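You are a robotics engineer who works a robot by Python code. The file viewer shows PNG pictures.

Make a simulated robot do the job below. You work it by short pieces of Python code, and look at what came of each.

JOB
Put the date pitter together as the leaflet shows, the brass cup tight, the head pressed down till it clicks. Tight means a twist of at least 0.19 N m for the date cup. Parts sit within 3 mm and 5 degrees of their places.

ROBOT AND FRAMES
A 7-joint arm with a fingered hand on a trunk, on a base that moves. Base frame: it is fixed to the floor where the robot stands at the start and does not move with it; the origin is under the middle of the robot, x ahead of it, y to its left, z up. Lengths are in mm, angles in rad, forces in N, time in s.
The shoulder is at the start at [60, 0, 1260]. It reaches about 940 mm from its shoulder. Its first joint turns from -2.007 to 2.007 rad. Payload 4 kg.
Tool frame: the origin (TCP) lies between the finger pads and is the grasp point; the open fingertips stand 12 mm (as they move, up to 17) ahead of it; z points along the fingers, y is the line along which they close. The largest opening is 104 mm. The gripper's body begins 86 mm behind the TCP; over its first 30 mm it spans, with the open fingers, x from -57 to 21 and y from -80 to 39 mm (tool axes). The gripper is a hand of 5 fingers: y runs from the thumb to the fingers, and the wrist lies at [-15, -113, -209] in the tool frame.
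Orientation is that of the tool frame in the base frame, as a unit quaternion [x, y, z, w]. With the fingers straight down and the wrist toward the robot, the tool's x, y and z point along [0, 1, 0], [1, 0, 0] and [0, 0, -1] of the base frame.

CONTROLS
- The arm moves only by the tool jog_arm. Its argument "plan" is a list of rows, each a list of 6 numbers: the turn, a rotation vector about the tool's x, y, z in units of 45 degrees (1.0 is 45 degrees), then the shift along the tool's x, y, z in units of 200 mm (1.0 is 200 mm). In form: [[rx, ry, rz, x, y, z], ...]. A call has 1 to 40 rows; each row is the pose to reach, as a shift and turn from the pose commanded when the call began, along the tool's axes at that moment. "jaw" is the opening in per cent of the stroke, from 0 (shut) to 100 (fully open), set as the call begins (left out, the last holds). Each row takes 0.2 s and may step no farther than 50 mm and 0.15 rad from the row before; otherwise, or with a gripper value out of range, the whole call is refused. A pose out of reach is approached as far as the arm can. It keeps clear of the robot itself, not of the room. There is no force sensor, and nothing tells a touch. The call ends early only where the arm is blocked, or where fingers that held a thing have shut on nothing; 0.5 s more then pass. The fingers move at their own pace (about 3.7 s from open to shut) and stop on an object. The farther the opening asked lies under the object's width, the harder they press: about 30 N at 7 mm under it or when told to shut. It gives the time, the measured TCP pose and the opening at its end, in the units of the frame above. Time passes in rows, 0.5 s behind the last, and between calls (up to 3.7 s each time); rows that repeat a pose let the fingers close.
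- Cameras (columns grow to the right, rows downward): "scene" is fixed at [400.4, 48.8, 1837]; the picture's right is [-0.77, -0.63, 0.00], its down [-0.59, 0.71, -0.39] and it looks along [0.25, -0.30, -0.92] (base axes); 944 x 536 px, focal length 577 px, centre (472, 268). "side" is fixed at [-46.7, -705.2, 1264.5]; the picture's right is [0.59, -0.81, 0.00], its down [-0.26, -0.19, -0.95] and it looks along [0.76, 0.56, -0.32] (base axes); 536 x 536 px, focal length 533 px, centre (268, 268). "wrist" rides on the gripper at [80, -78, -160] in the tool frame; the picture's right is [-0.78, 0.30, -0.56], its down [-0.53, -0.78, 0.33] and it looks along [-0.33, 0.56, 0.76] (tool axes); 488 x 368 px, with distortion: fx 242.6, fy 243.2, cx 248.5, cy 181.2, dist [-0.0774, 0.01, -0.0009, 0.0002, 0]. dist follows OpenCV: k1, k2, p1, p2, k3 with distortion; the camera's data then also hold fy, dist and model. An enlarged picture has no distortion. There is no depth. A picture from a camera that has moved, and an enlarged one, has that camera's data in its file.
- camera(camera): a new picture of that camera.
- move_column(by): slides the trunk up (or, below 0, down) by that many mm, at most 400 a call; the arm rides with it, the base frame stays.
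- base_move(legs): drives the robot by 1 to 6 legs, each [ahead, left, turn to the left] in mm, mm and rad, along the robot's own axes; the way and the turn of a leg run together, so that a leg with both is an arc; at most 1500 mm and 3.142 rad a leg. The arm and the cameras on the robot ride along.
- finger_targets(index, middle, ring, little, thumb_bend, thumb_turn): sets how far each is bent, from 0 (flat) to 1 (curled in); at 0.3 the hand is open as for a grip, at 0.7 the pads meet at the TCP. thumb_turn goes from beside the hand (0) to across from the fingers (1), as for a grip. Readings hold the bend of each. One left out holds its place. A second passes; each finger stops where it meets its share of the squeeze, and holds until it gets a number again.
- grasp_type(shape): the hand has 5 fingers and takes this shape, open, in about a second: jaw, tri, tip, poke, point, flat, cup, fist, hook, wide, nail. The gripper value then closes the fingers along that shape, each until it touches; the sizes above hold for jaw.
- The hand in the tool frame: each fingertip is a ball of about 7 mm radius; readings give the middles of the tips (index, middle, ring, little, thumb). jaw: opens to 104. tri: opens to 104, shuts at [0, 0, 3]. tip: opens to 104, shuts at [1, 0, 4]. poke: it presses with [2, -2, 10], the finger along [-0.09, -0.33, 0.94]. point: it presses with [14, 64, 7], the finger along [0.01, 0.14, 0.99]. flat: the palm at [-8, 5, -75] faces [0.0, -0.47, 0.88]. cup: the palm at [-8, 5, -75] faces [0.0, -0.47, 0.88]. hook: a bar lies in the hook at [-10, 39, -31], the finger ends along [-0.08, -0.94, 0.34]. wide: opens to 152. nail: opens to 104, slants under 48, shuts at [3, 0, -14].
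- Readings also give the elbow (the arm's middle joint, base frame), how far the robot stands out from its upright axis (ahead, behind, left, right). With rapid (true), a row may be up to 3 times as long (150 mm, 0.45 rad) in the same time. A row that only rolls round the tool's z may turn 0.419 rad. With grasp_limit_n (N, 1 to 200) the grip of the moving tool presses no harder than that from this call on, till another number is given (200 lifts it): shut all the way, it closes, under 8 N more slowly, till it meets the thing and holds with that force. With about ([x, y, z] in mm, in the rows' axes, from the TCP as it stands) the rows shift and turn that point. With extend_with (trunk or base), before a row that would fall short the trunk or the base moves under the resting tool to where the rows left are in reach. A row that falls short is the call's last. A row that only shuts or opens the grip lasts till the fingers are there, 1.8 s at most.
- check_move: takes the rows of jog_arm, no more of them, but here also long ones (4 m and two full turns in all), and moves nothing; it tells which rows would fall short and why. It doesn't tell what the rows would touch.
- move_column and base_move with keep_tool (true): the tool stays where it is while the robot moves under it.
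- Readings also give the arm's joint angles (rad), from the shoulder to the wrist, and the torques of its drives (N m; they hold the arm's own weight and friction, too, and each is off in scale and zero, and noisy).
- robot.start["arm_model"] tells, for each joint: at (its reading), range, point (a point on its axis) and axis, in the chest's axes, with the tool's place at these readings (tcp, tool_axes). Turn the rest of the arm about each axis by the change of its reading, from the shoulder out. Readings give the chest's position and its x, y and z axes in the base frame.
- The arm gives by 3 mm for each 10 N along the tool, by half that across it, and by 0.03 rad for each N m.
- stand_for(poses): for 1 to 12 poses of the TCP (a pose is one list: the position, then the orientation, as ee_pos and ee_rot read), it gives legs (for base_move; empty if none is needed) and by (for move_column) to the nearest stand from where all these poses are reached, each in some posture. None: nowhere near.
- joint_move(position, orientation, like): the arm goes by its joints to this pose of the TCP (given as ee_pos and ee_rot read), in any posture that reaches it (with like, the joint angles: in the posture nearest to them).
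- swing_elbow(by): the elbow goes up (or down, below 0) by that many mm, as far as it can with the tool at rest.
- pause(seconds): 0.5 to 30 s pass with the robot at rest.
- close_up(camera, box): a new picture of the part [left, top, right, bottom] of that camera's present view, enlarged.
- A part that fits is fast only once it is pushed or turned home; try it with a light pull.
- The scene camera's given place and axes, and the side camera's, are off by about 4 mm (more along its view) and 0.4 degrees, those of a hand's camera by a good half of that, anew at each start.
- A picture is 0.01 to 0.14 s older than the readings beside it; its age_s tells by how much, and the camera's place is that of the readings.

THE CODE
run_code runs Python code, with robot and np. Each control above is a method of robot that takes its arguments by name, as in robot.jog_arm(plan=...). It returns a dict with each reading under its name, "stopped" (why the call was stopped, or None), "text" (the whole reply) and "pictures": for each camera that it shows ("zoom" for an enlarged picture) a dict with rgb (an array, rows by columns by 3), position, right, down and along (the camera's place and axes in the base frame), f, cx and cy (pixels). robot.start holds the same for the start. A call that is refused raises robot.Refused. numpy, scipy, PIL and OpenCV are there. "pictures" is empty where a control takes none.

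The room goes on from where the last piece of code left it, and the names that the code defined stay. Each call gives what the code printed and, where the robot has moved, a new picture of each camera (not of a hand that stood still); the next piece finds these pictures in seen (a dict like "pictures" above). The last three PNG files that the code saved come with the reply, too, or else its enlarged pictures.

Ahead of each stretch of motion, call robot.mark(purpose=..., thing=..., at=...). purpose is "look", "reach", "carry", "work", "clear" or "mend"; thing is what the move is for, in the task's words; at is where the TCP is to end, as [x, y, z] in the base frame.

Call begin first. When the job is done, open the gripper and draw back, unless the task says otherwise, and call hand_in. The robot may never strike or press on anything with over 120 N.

Request:
begin()

```text
The code runs in /workdir/runs/start0.
time: 0.0
ee_pos: [358.0, -321.0, 1164.3]
ee_rot: [0.708, 0.707, 0.001, 0.0]
grip_width: 103.7
shape: jaw
bend: [0.3, 0.3, 0.3, 0.3, 0.3, 0.97]
fingertips: [[6.6, 58.6, 3.0], [-11.3, 59.2, 4.4], [-27.6, 59.6, -0.3], [-42.7, 56.6, -18.6], [0.3, -59.6, 2.3]]
joint angles: [1.093, 0.314, 0.026, 1.929, 0.86, 0.756, -1.672]
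joint torques: [1.25, -13.33, -0.3, -5.97, 0.63, 0.08, -0.1]
elbow: [109.7, -97.0, 1594.3]
trunk travel left (down, up): [-840.0, 150.0]
robot x, y, heading: [-1.2, -1.2, -0.003]
stands out: [434.0, 276.0, 276.0, 385.0]
chest position: [0.6, 0.4, 1259.4]
chest axes: [[1.0, 0.0, -0.0006], [0.0, 1.0, 0.0004], [0.0006, -0.0004, 1.0]]
at 0 s; pictures: scene, wrist, side
```

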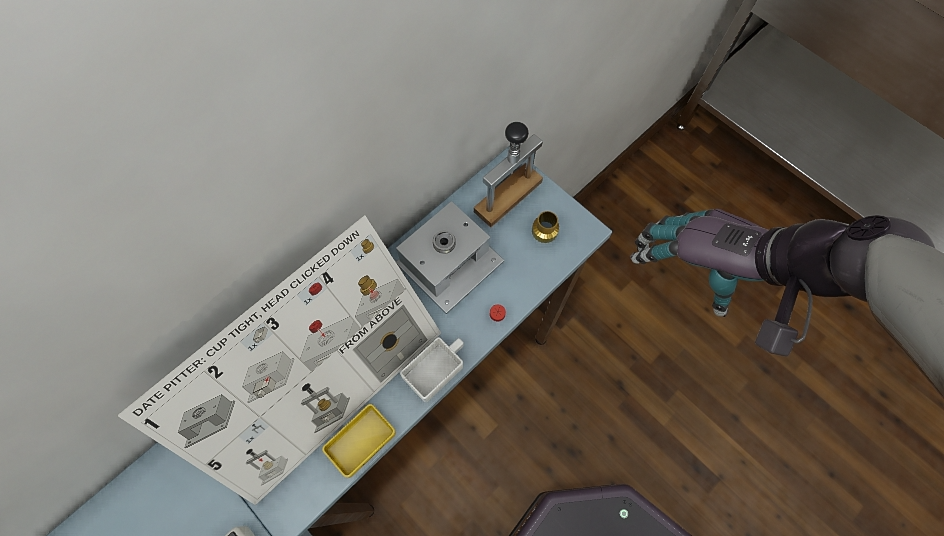

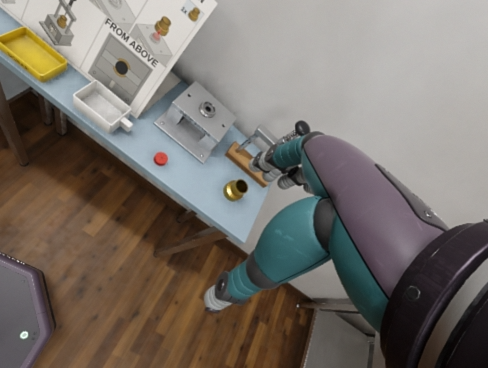

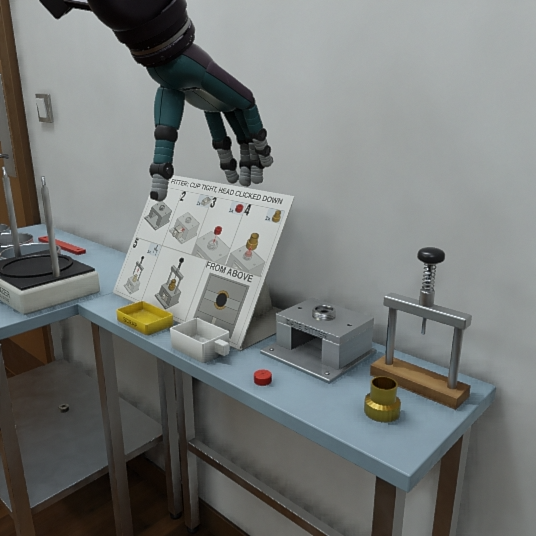

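```python
from PIL import Image
import json
def zoom(cam, box, name):
    r = robot.close_up(camera=cam, box=box)
    p = r['pictures']['zoom']
    Image.fromarray(np.asarray(p['rgb']).astype(np.uint8)).save(name)
    return p
z1=zoom('scene',[110,200,450,510],'z1.png')
print({k:(v if k!='rgb' else np.asarray(v).shape) for k,v in z1.items()})
z2=zoom('side',[105,165,305,365],'z2.png')
print(robot.start.keys()); print(robot.start['arm_model'])
```

```text
{'position': array([ 400.4,   48.8, 1837. ]), 'right': array([-0.7727, -0.6347,  0.    ]), 'down': array([-0.5854,  0.7127, -0.3864]), 'along': array([ 0.2453, -0.2986, -0.9223]), 'f': 997.2, 'cx': 804.0, 'cy': 117.6, 'age_s': 0.037, 'rgb': (536, 944, 3)}
dict_keys(['stopped', 'text', 'time', 'ee_pos', 'ee_rot', 'grip_width', 'shape', 'bend', 'fingertips', 'joint angles', 'joint torques', 'elbow', 'trunk travel left (down, up)', 'robot x, y, heading', 'stands out', 'chest position', 'chest axes', 'pictures', 'arm_model'])
{'at': [1.09223, 0.31433, 0.02618, 1.92894, 0.86097, 0.75643, -1.67255], 'range': [[-1.95477, 1.95477], [-0.31416, 2.70526], [-2.56563, 2.56563], [0.03491, 2.6529], [-2.86234, 2.86234], [-2.00713, 2.00713], [-3.00197, 3.00197]], 'point': [[59.3, 0.5, -99.9], [59.2, 0.5, 0.1], [74.1, -28.3, 100.0], [108.9, -95.4, 333.1], [151.7, -171.9, 263.4], [242.7, -334.5, 115.2], [284.8, -334.5, 59.4]], 'axis': [[0.0006, -0.0004, -1.0], [0.8876, 0.4606, 0.0004], [0.1418, -0.2741, 0.9512], [0.8758, 0.4826, 0.0085], [0.3824, -0.683, -0.6224], [0.7942, -0.1014, 0.5992], [0.6022, -0.0003, -0.7983]], 'slides': [False, False, False, False, False, False, False], 'tcp': [356.3, -319.6, -93.9], 'tool_axes': [[0.0, 1.0, -0.0004], [1.0, 0.0, 0.0005], [0.0005, -0.0004, -1.0]]}
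at 0 s; pictures: z1.png, z2.png
```

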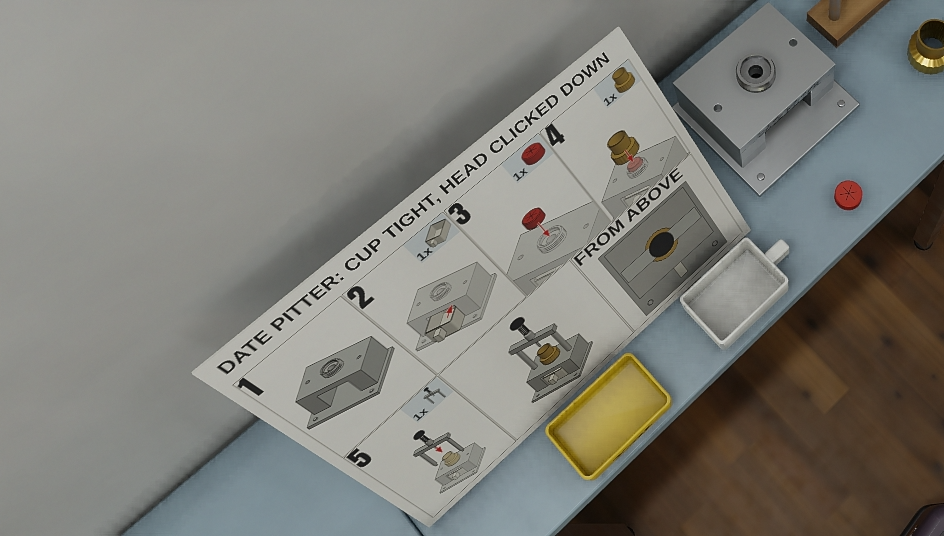

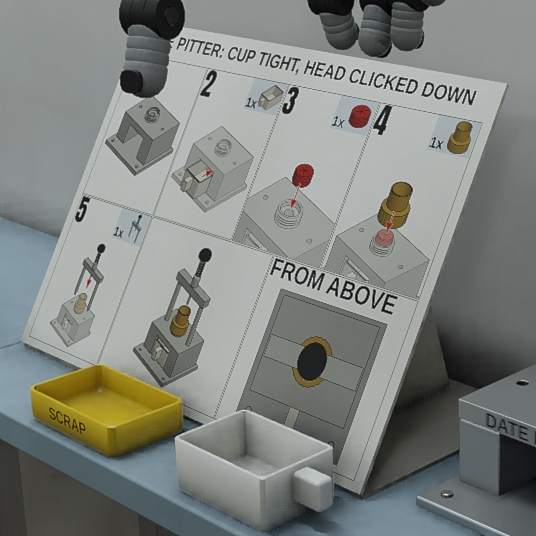

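```python
import cv2
a=zoom('scene',[225,315,325,415],'z1.png')
b=zoom('scene',[285,270,385,370],'z2.png')
c=zoom('scene',[325,230,415,320],'z3.png')
```

```text
at 0 s; pictures: z1.png, z2.png, z3.png
```

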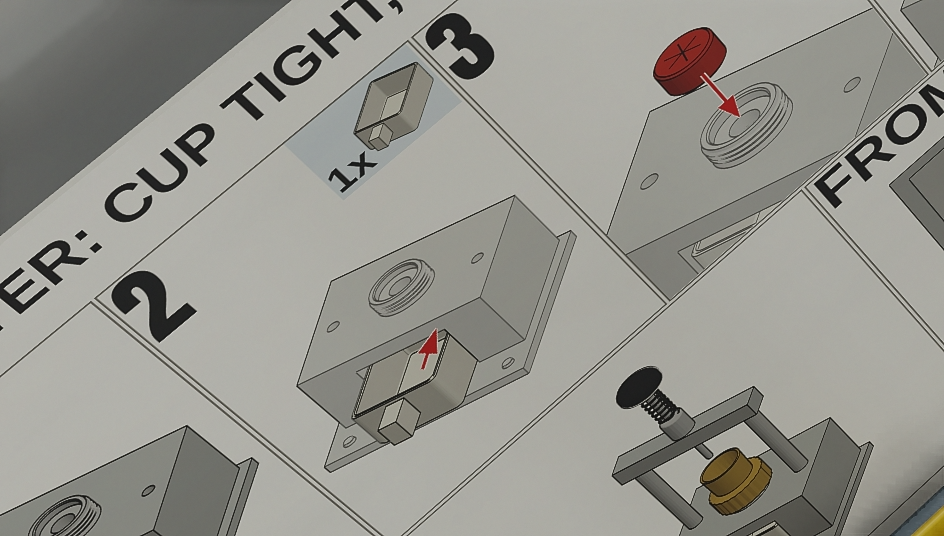

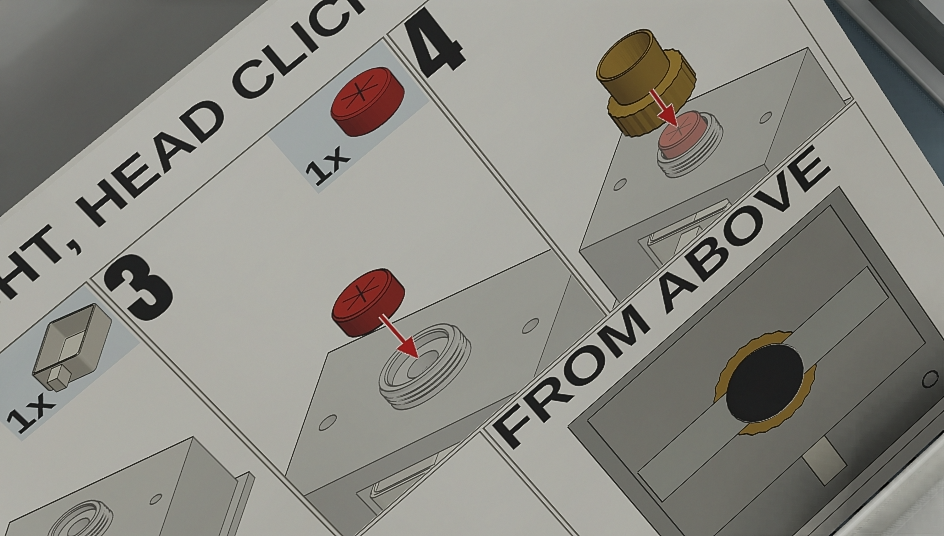

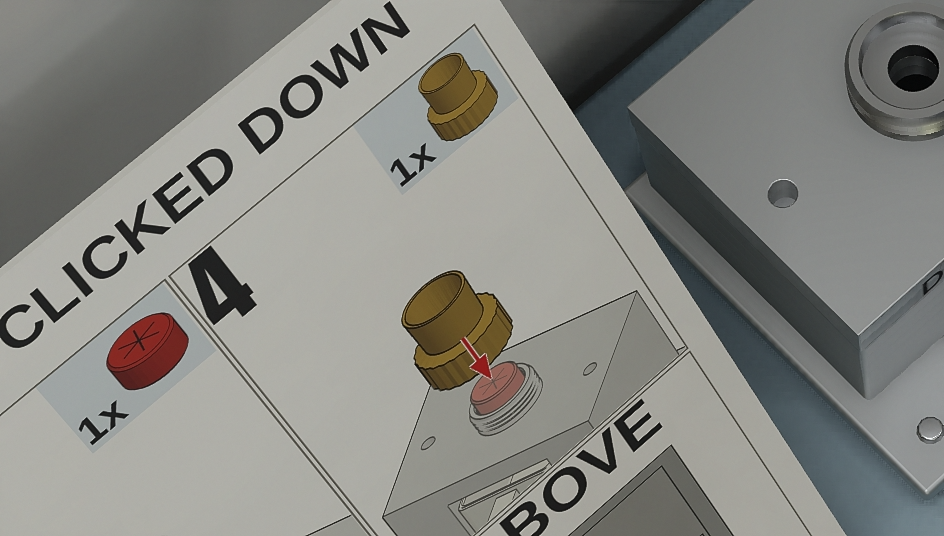

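```python
a=zoom('scene',[210,410,310,500],'z1.png')
b=zoom('scene',[275,360,375,450],'z2.png')
c=zoom('scene',[335,295,435,385],'z3.png')
```

```text
at 0 s; pictures: z1.png, z2.png, z3.png
```

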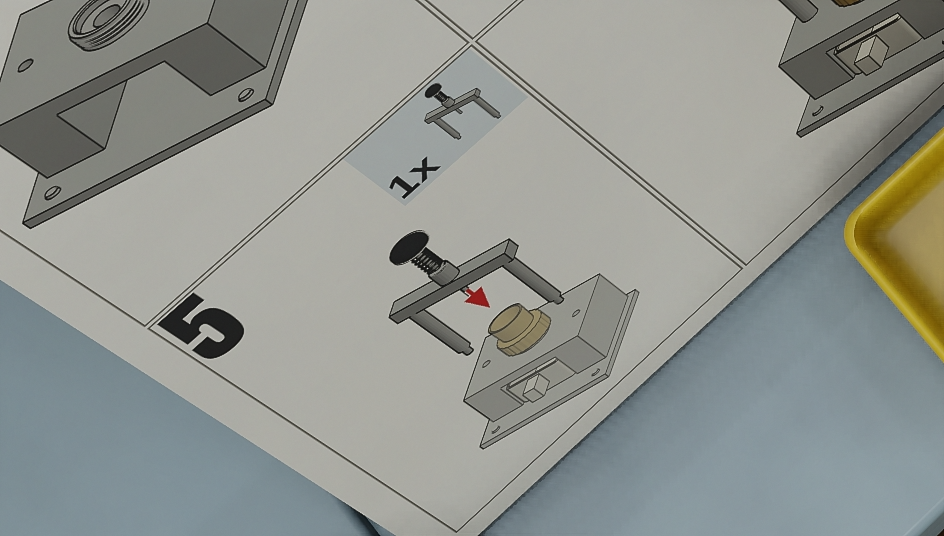

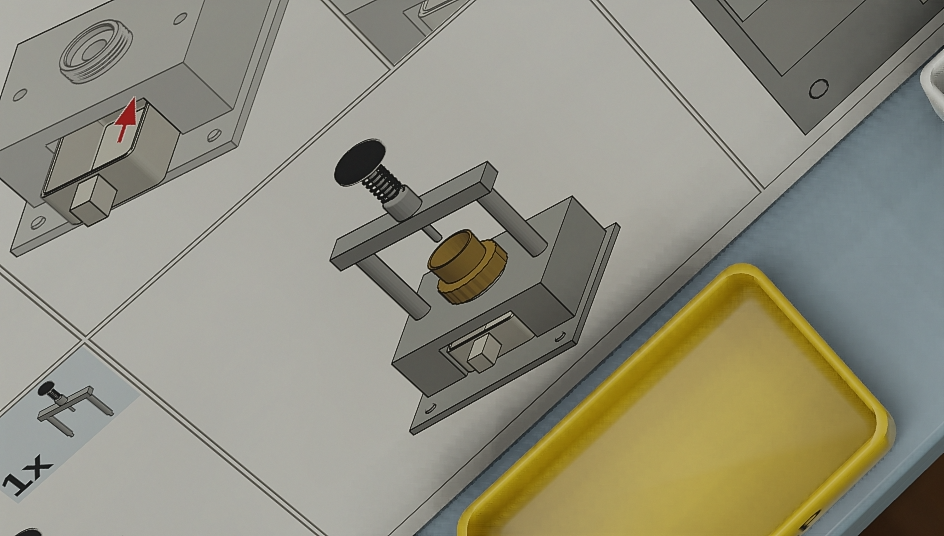

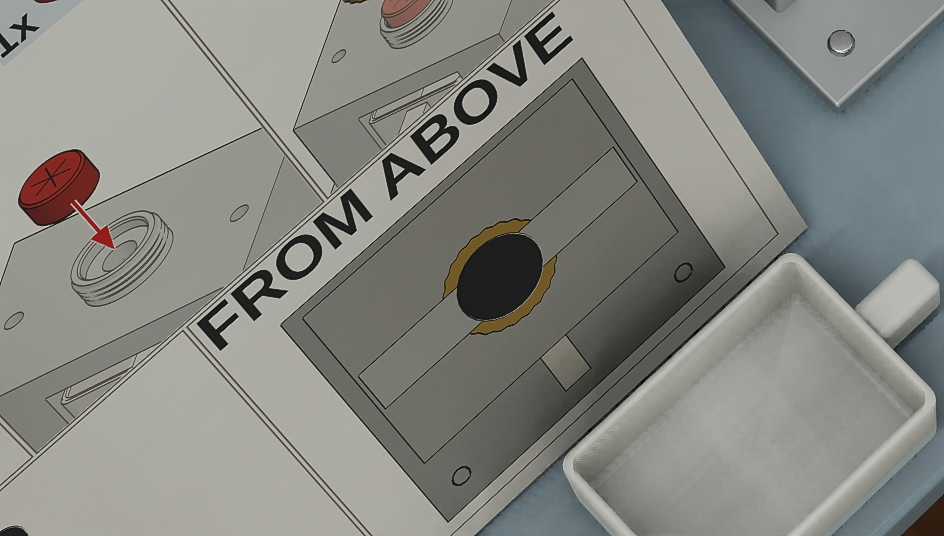

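```python
S={}
S['base']=zoom('scene',[385,195,515,320],'z1.png')
S['head']=zoom('scene',[455,112,575,250],'z2.png')
S['drawer']=zoom('scene',[390,295,520,410],'z3.png')
for k in S: print(k,S[k]['f'],S[k]['cx'],S[k]['cy'])
```

```text
base 2473.2 566.3 313.0
head 2240.2 305.0 605.9
drawer 2688.2 551.2 -125.8
at 0 s; pictures: z1.png, z2.png, z3.png
```

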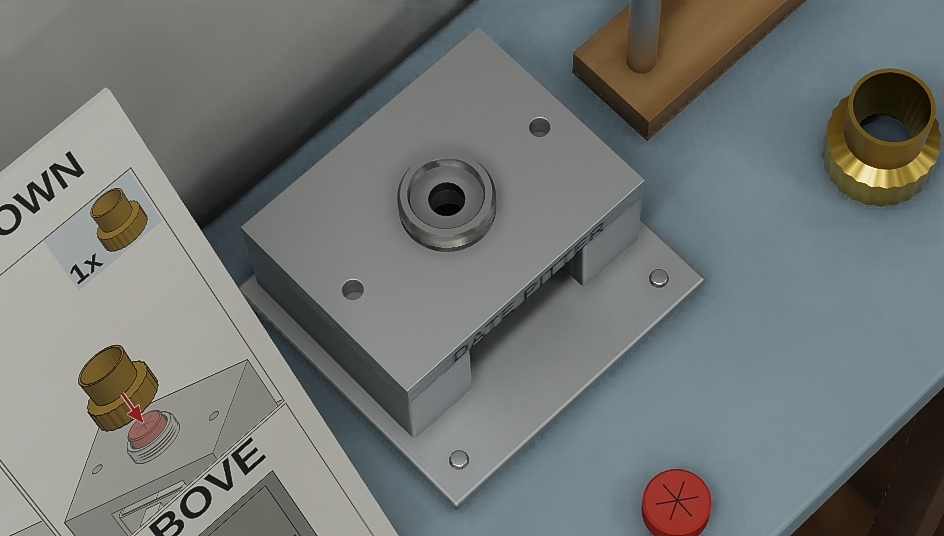

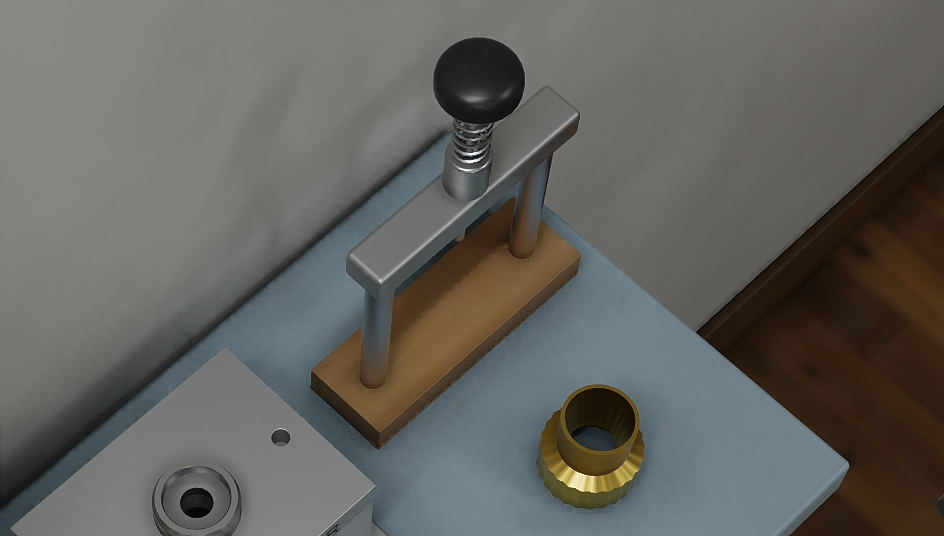

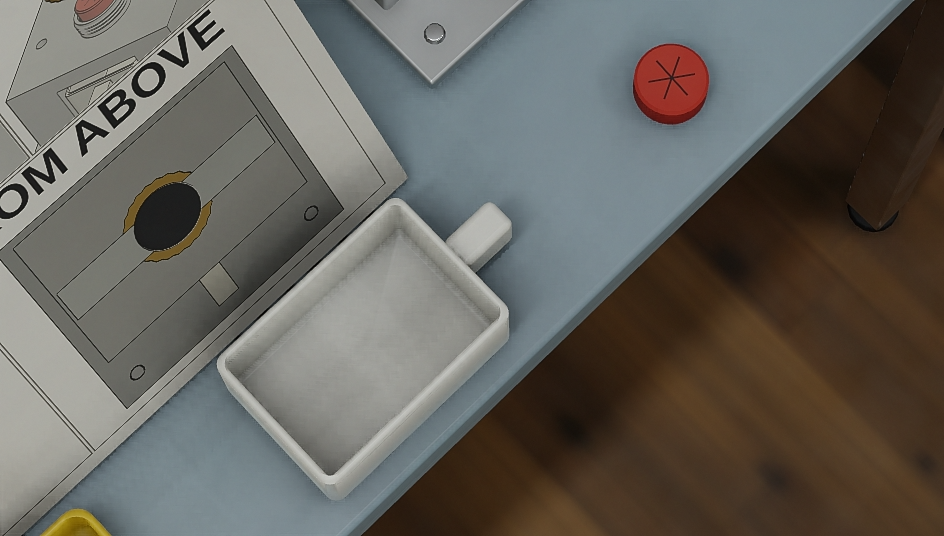

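```python
D={}
D['base']=zoom('side',[255,275,385,405],'z1.png')
D['head']=zoom('side',[335,240,505,430],'z2.png')
D['drawer']=zoom('side',[160,290,280,410],'z3.png')
for k in D: print(k,D[k]['f'],D[k]['cx'],D[k]['cy'])
```

```text
base 2197.2 53.6 -28.9
head 1503.3 -160.8 79.0
drawer 2380.3 482.4 -98.3
at 0 s; pictures: z1.png, z2.png, z3.png
```

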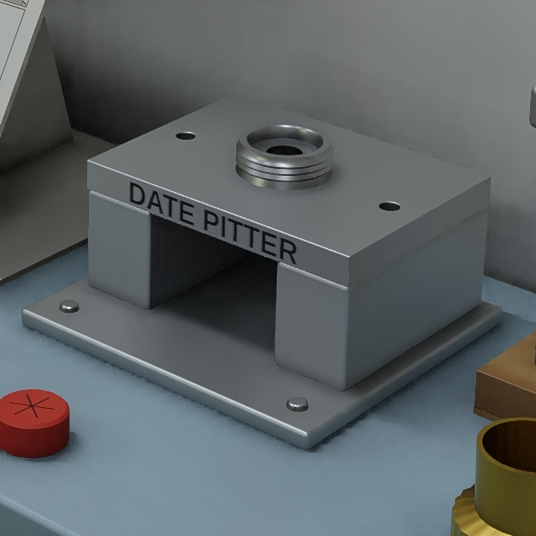

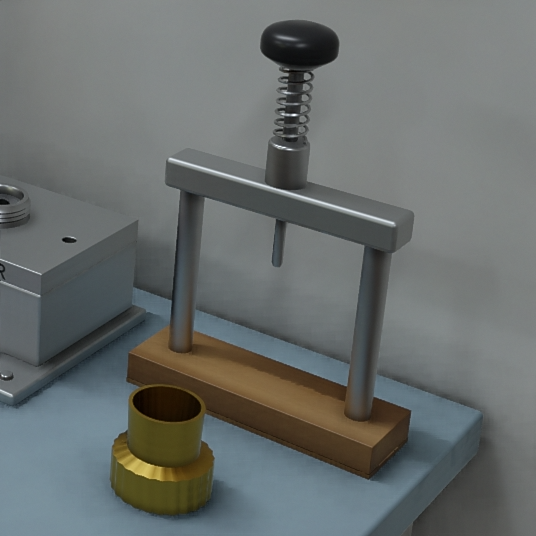

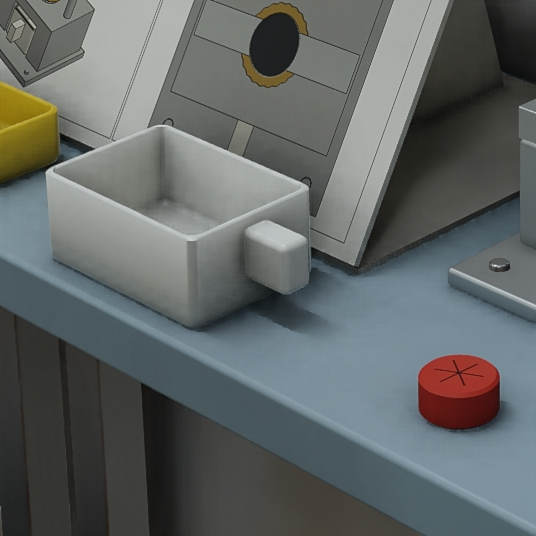

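```python
np.set_printoptions(precision=1,suppress=True,linewidth=150)
def ray(p,uv):
    d=np.array(p['along'])+np.array(p['right'])*(uv[0]-p['cx'])/p['f']+np.array(p['down'])*(uv[1]-p['cy'])/p.get('fy',p['f'])
    return np.array(p['position'],float), d/np.linalg.norm(d)
def tri(*obs):
    A=np.zeros((3,3));b=np.zeros(3);rs=[]
    for p,uv in obs:
        o,d=ray(p,uv);M=np.eye(3)-np.outer(d,d);A+=M;b+=M@o;rs.append((o,M))
    x=np.linalg.solve(A,b)
    return x,[round(float(np.linalg.norm(M@(x-o))),1) for o,M in rs]
def onz(p,uv,z):
    o,d=ray(p,uv);return o+d*(z-o[2])/d[2]
def proj(p,X):
    v=np.array(X,float)-np.array(p['position']);z=v@np.array(p['along'])
    return np.stack([p['cx']+p['f']*(v@np.array(p['right']))/z,p['cy']+p.get('fy',p['f'])*(v@np.array(p['down']))/z],-1)
pairs={
'holeL':('base',(352.5,289),'base',(185.5,135.5)),
'holeR':('base',(539.5,127),'base',(389.5,206)),
'boss top':('base',(446.5,196),'base',(284.5,139)),
'top FL':('base',(409,391),'base',(88,160)),
'top FR':('base',(644,181),'base',(350,255)),
'top BR':('base',(478,27),'base',(491,178)),
'top BL':('base',(242,229),'base',(233,95)),
'screwL':('base',(458.5,458.5),'base',(69,304)),
'screwR':('base',(659,277),'base',(297,402)),
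'plate FL':('base',(457,504),'base',(22,311)),
'plate FR':('base',(704,277),'base',(309,435)),
'red':('drawer',(671.5,78),'drawer',(459,373)),
'cup top':('head',(599,418),'head',(166.5,403)),
'dr c1':('drawer',(398,197),'drawer',(311,185)),
'dr c2':('drawer',(510,312),'drawer',(192,240)),
'dr c3':('drawer',(333,486),'drawer',(45,170)),
'dr c4':('drawer',(215,363),'drawer',(162,124)),
'bar FL':('head',(381,283),'head',(166,158)),
'bar FR':('head',(580,113),'head',(396,224)),
'bar BR':('head',(547,85),'head',(415,211)),
'bar BL':('head',(346,254),'head',(187,148)),
'wood FL':('head',(380,432),'head',(128,352)),
'wood FR':('head',(581,255),'head',(372,447)),
'knob':('head',(479,78),'head',(300,41)),
}
P={}
for k,(s,a,d,b) in pairs.items():
    P[k],e=tri((S[s],a),(D[d],b));print(k,P[k],e)
```

```text
holeL [ 731.7 -212.   872.9] [3.0, 3.0]
holeR [ 719.9 -321.7  872.5] [2.7, 2.7]
boss top [ 725.  -266.4  887. ] [2.2, 2.2]
top FL [ 682.9 -192.3  872.9] [2.9, 2.9]
top FR [ 668.7 -330.8  872.3] [2.3, 2.3]
top BR [ 773.  -342.9  871.7] [2.7, 2.7]
top BL [ 786.9 -203.   872.5] [3.0, 3.0]
screwL [ 663.  -197.1  812. ] [3.4, 3.4]
screwR [ 649.6 -320.9  811.4] [3.2, 3.2]
plate FL [ 650.3 -181.1  809.1] [3.8, 3.8]
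plate FR [ 634.7 -335.1  808.2] [3.1, 3.1]
red [ 576.3 -241.5  816.4] [3.3, 3.3]
cup top [ 612.1 -437.7  851.3] [3.0, 3.0]
dr c1 [ 623.  -130.8  843.1] [2.7, 2.7]
dr c2 [ 561.1 -123.5  841.6] [3.5, 3.5]
dr c3 [569.9 -32.8 842.6] [3.1, 3.1]
dr c4 [633.6 -38.8 842.1] [3.5, 3.5]
bar FL [ 711.2 -384.4  944.3] [2.5, 2.5]
bar FR [ 697.2 -518.2  943.7] [1.9, 1.9]
bar BR [ 719.  -521.2  943.8] [1.6, 1.6]
bar BL [ 733.9 -386.9  943.7] [2.1, 2.1]
wood FL [ 699.5 -375.3  821.6] [3.2, 3.2]
wood FR [ 684.  -524.8  820.5] [2.6, 2.6]
knob [ 714.6 -452.6 1026.1] [1.7, 1.7]
at 0 s; pictures: none, as the robot has not moved
```

```python
W0={}
W0['base']=zoom('wrist',[145,75,245,175],'z1.png')
W0['head']=zoom('wrist',[210,110,320,215],'z2.png')
W0['drawer']=zoom('wrist',[65,70,180,175],'z3.png')
for k in W0: print(k,{a:b for a,b in W0[k].items() if a!='rgb'})
```

```text
base {'position': array([ 278.8, -240. , 1325. ]), 'right': array([ 0.3, -0.8,  0.6]), 'down': array([-0.8, -0.5, -0.3]), 'along': array([ 0.6, -0.3, -0.8]), 'f': 879.1, 'cx': 443.1, 'cy': 394.6, 'age_s': 0.028}
head {'position': array([ 278.8, -240. , 1325. ]), 'right': array([ 0.3, -0.8,  0.6]), 'down': array([-0.8, -0.5, -0.3]), 'along': array([ 0.6, -0.3, -0.8]), 'f': 852.8, 'cx': 184.8, 'cy': 252.6, 'age_s': 0.028}
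drawer {'position': array([ 278.8, -240. , 1325. ]), 'right': array([ 0.3, -0.8,  0.6]), 'down': array([-0.8, -0.5, -0.3]), 'along': array([ 0.6, -0.3, -0.8]), 'f': 809.3, 'cx': 684.7, 'cy': 392.9, 'age_s': 0.028}
at 0 s; pictures: z1.png, z2.png, z3.png
```

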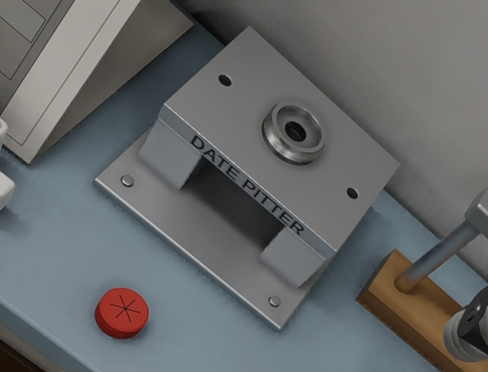

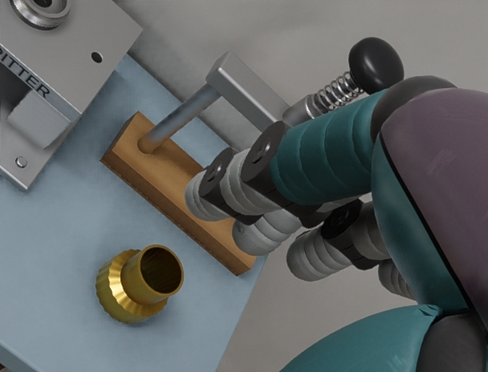

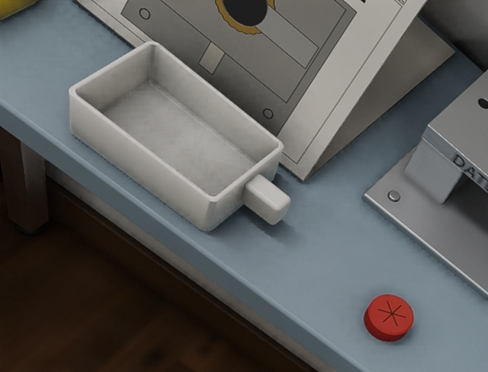

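```python
S['hand']=zoom('scene',[620,190,830,360],'z1.png')
D['hand']=zoom('side',[110,20,300,210],'z2.png')
```

```text
at 0 s; pictures: z1.png, z2.png
```

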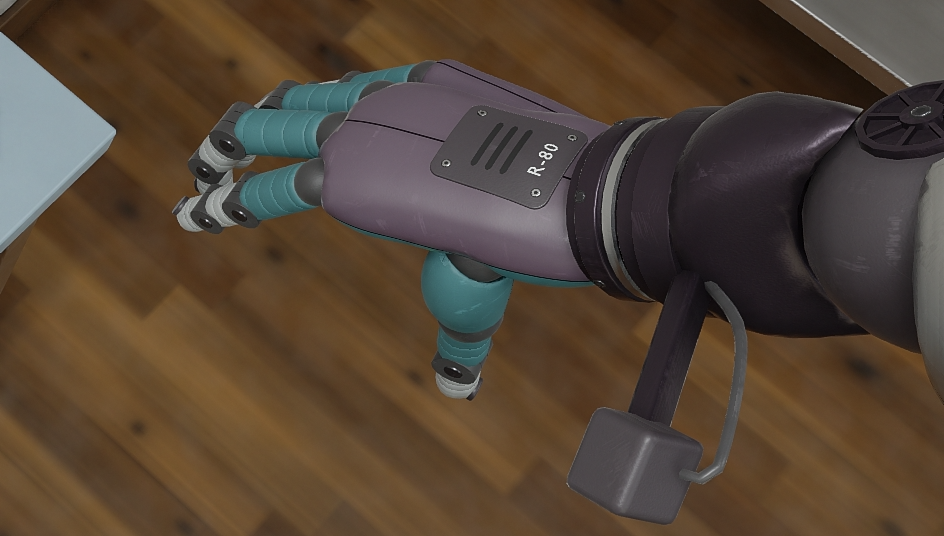

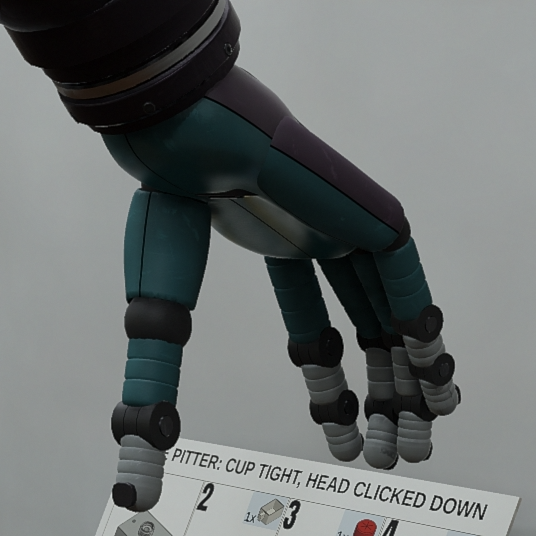

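```python
from scipy.spatial.transform import Rotation as Rot
st=robot.start
def pose(r): return np.array(r['ee_pos'],float), Rot.from_quat(r['ee_rot']).as_matrix()
p0,R0=pose(st)
tips0=p0+np.array(st['fingertips'])@R0.T
print(tips0)
for nm,p in (('S',S['hand']),('D',D['hand']),('W',W0['head'])): print(nm,proj(p,tips0))
D['tips']=zoom('side',[205,115,295,205],'z1.png')
D['thumb']=zoom('side',[115,130,205,220],'z2.png')
S['tips']=zoom('scene',[610,228,768,318],'z3.png')
for nm,p in (('Dt',D['tips']),('Dth',D['thumb']),('St',S['tips'])): print(nm,p['f'],proj(p,tips0))
print(st['pictures']['wrist'].keys())
with np.printoptions(precision=5): print({a:b for a,b in st['pictures']['wrist'].items() if a!='rgb'}); print(st['ee_pos'],st['ee_rot'])
```

```text
[[ 416.6 -314.5 1161.4]
 [ 417.2 -332.4 1160. ]
 [ 417.6 -348.7 1164.6]
 [ 414.5 -363.8 1182.9]
 [ 298.4 -320.6 1161.9]]
S [[213.4 227.7]
 [235.2 197.2]
 [259.3 163.8]
 [299.6 122.4]
 [479.1 393. ]]
D [[343.7 456.5]
 [379.4 464.4]
 [412.5 456.7]
 [439.  413.6]
 [134.2 504.5]]
W [[214.7 204.9]
 [262.2 241.5]
 [317.2 266.6]
 [403.1 283.9]
 [ 67.8 685.6]]
Dt 3173.7 [[ 159.9  398. ]
 [ 235.3  414.7]
 [ 305.2  398.3]
 [ 361.1  307.5]
 [-282.4  499.2]]
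Dth 3173.7 [[695.9 308.7]
 [771.3 325.4]
 [841.2 309. ]
 [897.1 218.2]
 [253.6 409.9]]
St 3435.0 [[197.8 203.9]
 [239.  146.2]
 [284.6  83.2]
 [360.7   4.8]
 [699.7 516.1]]
dict_keys(['position', 'right', 'down', 'along', 'f', 'cx', 'cy', 'fy', 'dist', 'model', 'age_s', 'rgb'])
{'position': array([ 278.8, -240. , 1325. ]), 'right': array([ 0.2976, -0.7763,  0.5557]), 'down': array([-0.7762, -0.5356, -0.3327]), 'along': array([ 0.5559, -0.3323, -0.7619]), 'f': 242.6, 'cx': 248.5, 'cy': 181.2, 'fy': 243.2, 'dist': array([-0.0774,  0.01  , -0.0009,  0.0002,  0.    ]), 'model': 'radial', 'age_s': 0.028}
[358.0, -321.0, 1164.3] [0.708, 0.707, 0.001, 0.0]
at 0 s; pictures: z1.png, z2.png, z3.png
```

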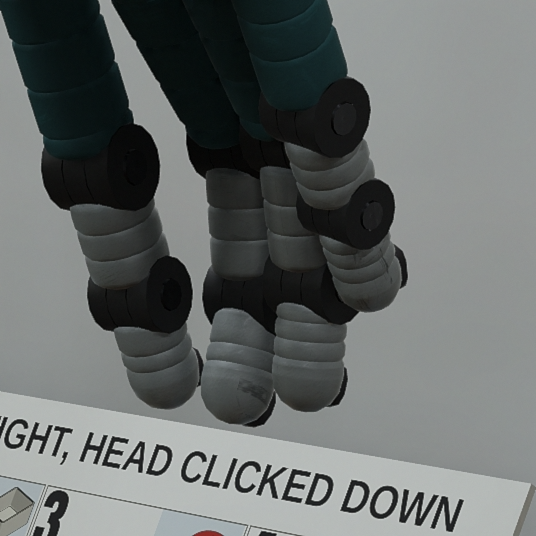

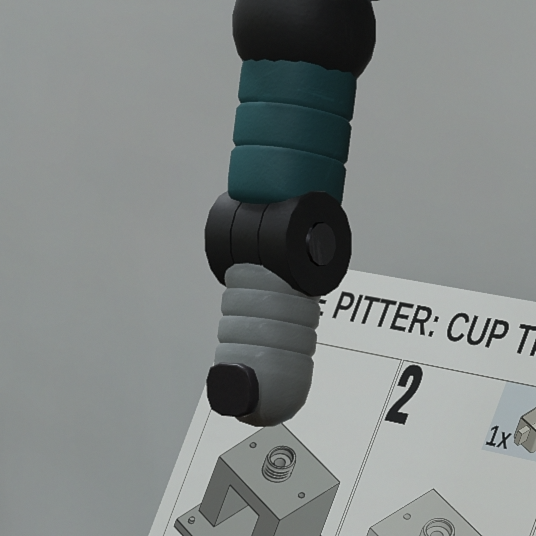

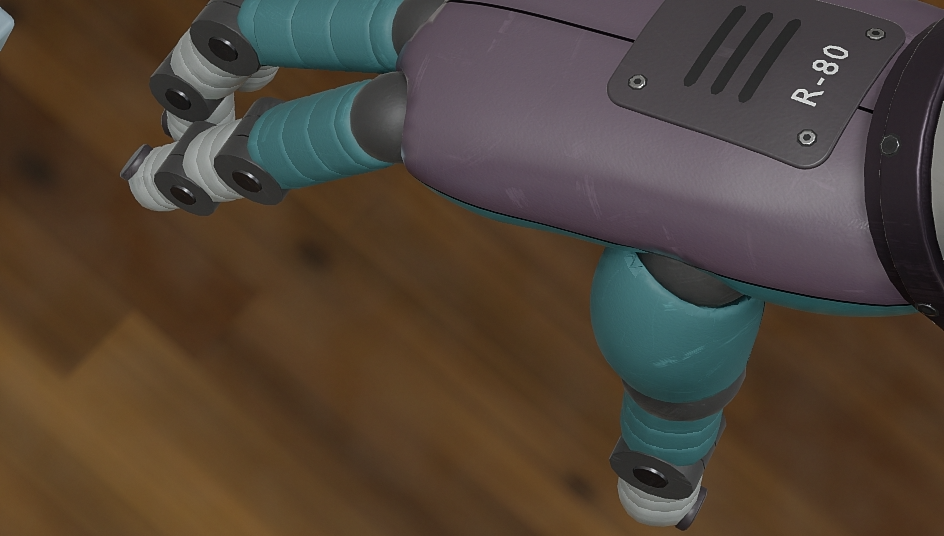

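```python
from scipy.optimize import least_squares
def tag(p,c): p['cam']=c; return p
for d,c in ((S,'scene'),(D,'side'),(W0,'wrist')):
    for k in d: tag(d[k],c)
CORR={'scene':np.zeros(6),'side':np.zeros(6),'wrist':np.zeros(6)}
def fix(p,corr=None):
    c=(corr or CORR)[p['cam']]
    M=np.stack([p['right'],p['down'],p['along']],1)
    M2=M@Rot.from_rotvec(c[3:]).as_matrix()
    q=dict(p);q['position']=np.array(p['position'])+M@c[:3];q['right'],q['down'],q['along']=M2.T
    return q
OBS={
'holeL':[(S['base'],(352.5,289)),(D['base'],(185.5,135.5)),(W0['base'],(225,80.5))],
'holeR':[(S['base'],(539.5,127)),(D['base'],(389.5,206)),(W0['base'],(352,193.5))],
'top FL':[(S['base'],(409,391)),(D['base'],(88,160)),(W0['base'],(163,103))],
'top FR':[(S['base'],(644,181)),(D['base'],(350,255)),(W0['base'],(336,252))],
'top BR':[(S['base'],(478,27)),(D['base'],(491,178)),(W0['base'],(401,164))],
'top BL':[(S['base'],(242,229)),(D['base'],(233,95)),(W0['base'],(249,25))],
'screwL':[(S['base'],(458.5,458.5)),(D['base'],(69,304)),(W0['base'],(128,180))],
'screwR':[(S['base'],(659,277)),(D['base'],(297,402)),(W0['base'],(275,301))],
'plate FL':[(S['base'],(457,504)),(D['base'],(22,311)),(W0['base'],(94,180))],
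'plate FR':[(S['base'],(704,277)),(D['base'],(309,435)),(W0['base'],(281,328))],
'red':[(S['drawer'],(671.5,78)),(D['drawer'],(459,373)),(W0['base'],(124.5,309))],
'cup top':[(S['head'],(599,418)),(D['head'],(166.5,403)),(W0['head'],(161.5,269))],
'knob':[(S['head'],(479,80)),(D['head'],(300,44)),(W0['head'],(376.5,65))],
}
KNOWN=[(D['tips'],(163,374),tips0[0],.7),(D['tips'],(237,388),tips0[1],.7),(D['tips'],(307,378),tips0[2],.7),(D['tips'],(368,281),tips0[3],.7),(D['thumb'],(264,379),tips0[4],.7),
(S['tips'],(162,179),tips0[0],1),(S['tips'],(658,488),tips0[4],1),
(W0['head'],(208,198),tips0[0],1),(W0['head'],(256,234),tips0[1],1),(W0['head'],(309,259),tips0[2],1)]
def bundle(verbose=True):
    names=list(OBS);cams=list(CORR)
    X0=np.concatenate([np.concatenate([CORR[c] for c in cams])]+[tri(*[(fix(p),uv) for p,uv in OBS[n]])[0] for n in names])
    sig={'scene':np.array([3,3,6,.005,.005,.005]),'side':np.array([3,3,6,.005,.005,.005]),'wrist':np.array([1.7,1.7,3,.003,.003,.003])}
    def res(x):
        corr={c:x[6*i:6*i+6] for i,c in enumerate(cams)};pts=dict(zip(names,x[18:].reshape(-1,3)))
        r=[corr[c]/sig[c] for c in cams]
        for n in names:
            for p,uv in OBS[n]: r.append((proj(fix(p,corr),pts[n])-uv)/1.0)
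        for p,uv,X,s in KNOWN:
            q=fix(p,corr);dist=(X-q['position'])@q['along']
            r.append((proj(q,X)-uv)*dist/p['f']/s)
        zt=np.array([pts[n][2] for n in ('holeL','holeR','top FL','top FR','top BL','top BR')]);r.append((zt-zt.mean())/.2)
        return np.concatenate(r)
    s=least_squares(res,X0,x_scale='jac')
    cov=np.linalg.inv(s.jac.T@s.jac);sd=np.sqrt(np.diag(cov))
    for i,c in enumerate(cams):
        CORR[c]=s.x[6*i:6*i+6]
        if verbose: print(c,CORR[c][:3],np.round(np.degrees(CORR[c][3:]),2).tolist())
    for i,n in enumerate(names):
        P[n]=s.x[18+3*i:21+3*i]
        if verbose: print(n,P[n],'sd',sd[18+3*i:21+3*i],[np.round(proj(fix(p),P[n])-uv,1).tolist() for p,uv in OBS[n]])
    if verbose:
        for p,uv,X,s_ in KNOWN:
            q=fix(p);print(p['cam'],(proj(q,X)-uv)*((X-q['position'])@q['along'])/p['f'],end='; ')
    print('cost',s.cost)
bundle()
```

```text
scene [ 2.2  1.4 -4. ] [-0.35, 0.29, -0.11]
side [-0.7  3.9 -3.4] [-0.11, 0.01, -0.1]
wrist [1.4 1.6 1.1] [-0.03, 0.18, 0.07]
holeL [ 724.3 -213.7  867.9] sd [2.  1.1 1.8] [[0.3, 0.0], [0.3, 0.2], [-0.3, -0.6]]
holeR [ 712.  -323.7  867.9] sd [2.  1.  1.8] [[0.0, 0.1], [0.1, 0.6], [0.2, -0.6]]
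top FL [ 675.6 -193.6  867.9] sd [1.8 1.1 1.8] [[-0.5, -0.1], [-0.6, 0.0], [0.7, 0.8]]
top FR [ 660.6 -332.9  867.9] sd [1.7 0.9 1.8] [[0.1, -1.0], [-1.0, 1.4], [0.3, -1.0]]
top BR [ 764.9 -344.9  867.8] sd [2.2 1.1 1.9] [[0.4, -0.2], [0.1, -0.8], [-0.6, 0.0]]
top BL [ 779.6 -204.6  867.9] sd [2.3 1.2 1.9] [[0.2, -0.3], [0.3, -0.9], [-1.1, 0.5]]
screwL [ 655.2 -198.8  807.3] sd [1.8 1.2 2.2] [[0.1, -0.1], [0.2, -0.0], [-0.5, -0.2]]
screwR [ 641.1 -323.   807.4] sd [1.8 1.  2.1] [[0.2, 0.2], [0.1, 0.0], [0.0, -0.3]]
plate FL [ 642.4 -182.7  804.2] sd [1.8 1.2 2.2] [[0.2, 1.1], [0.7, -0.1], [0.5, -0.5]]
plate FR [ 626.3 -337.   804.4] sd [1.7 1.  2.1] [[-0.5, -0.0], [-0.3, -0.1], [0.6, 0.9]]
red [ 568.  -243.4  812.2] sd [1.4 1.  2. ] [[0.0, -0.2], [-0.2, 0.1], [0.2, -0.2]]
cup top [ 603.3 -439.9  848.2] sd [1.6 1.  1.9] [[-0.1, 0.6], [0.4, -0.3], [0.1, 0.2]]
knob [ 707.1 -454.8 1020.7] sd [1.8 1.  1.2] [[-0.6, 0.2], [-0.2, -0.3], [0.5, 1.0]]
side [ 0.3 -0.1]; side [0.5 0.4]; side [ 0.4 -0.8]; side [-0.5  0.3]; side [-0.4  0.3]; scene [ 0.4 -0.1]; scene [0.3 0.2]; wrist [-0.4 -0. ]; wrist [-0.4  0.2]; wrist [0.2 0.3]; cost 16.362524455474794
at 0 s; pictures: none, as the robot has not moved
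```

```python
def zoom(cam, box, name=None):
    r = robot.close_up(camera=cam, box=[float(b) for b in box])
    p = dict(r['pictures']['zoom']);p['cam']=cam
    if name: Image.fromarray(np.asarray(p['rgb']).astype(np.uint8)).save(name)
    return p
FULL={c:tag(dict(st['pictures'][c]),c) for c in ('scene','side')}
def zat(cam,X,half,name=None):
    uv=proj(fix(FULL[cam]),X)
    return zoom(cam,[uv[0]-half,uv[1]-half,uv[0]+half,uv[1]+half],name)
def show(p,name,lines=(),pts=(),box=None,scale=2,gain=1.0):
    im=np.clip(np.asarray(p['rgb']).astype(float)*gain,0,255).astype(np.uint8)
    if box is None: box=[0,0,im.shape[1],im.shape[0]]
    im=im[box[1]:box[3],box[0]:box[2]]
    im=cv2.resize(im,None,fx=scale,fy=scale,interpolation=cv2.INTER_CUBIC)
    q=fix(p)
    def T(X): return (proj(q,X)-np.array(box[:2]))*scale-0.5
    for L in lines:
        uv=np.round(T(np.array(L))*16).astype(np.int32);cv2.polylines(im,[uv],False,(0,255,0),1,cv2.LINE_AA,4)
    for X in pts:
        uv=np.round(T(np.array(X))*16).astype(int);cv2.circle(im,tuple(int(a) for a in uv),32,(255,0,255),-1,cv2.LINE_AA,4)
    Image.fromarray(im).save(name)
S['dr']=zat('scene',[588,-95,825],45,'z1.png')
D['dr']=zat('side',[588,-95,825],40)
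show(D['dr'],'z2.png')
D['open']=zat('side',[680,-265,840],50)
show(D['open'],'z3.png',gain=1.6)
```

```text
at 0 s; pictures: z1.png, z2.png, z3.png
```

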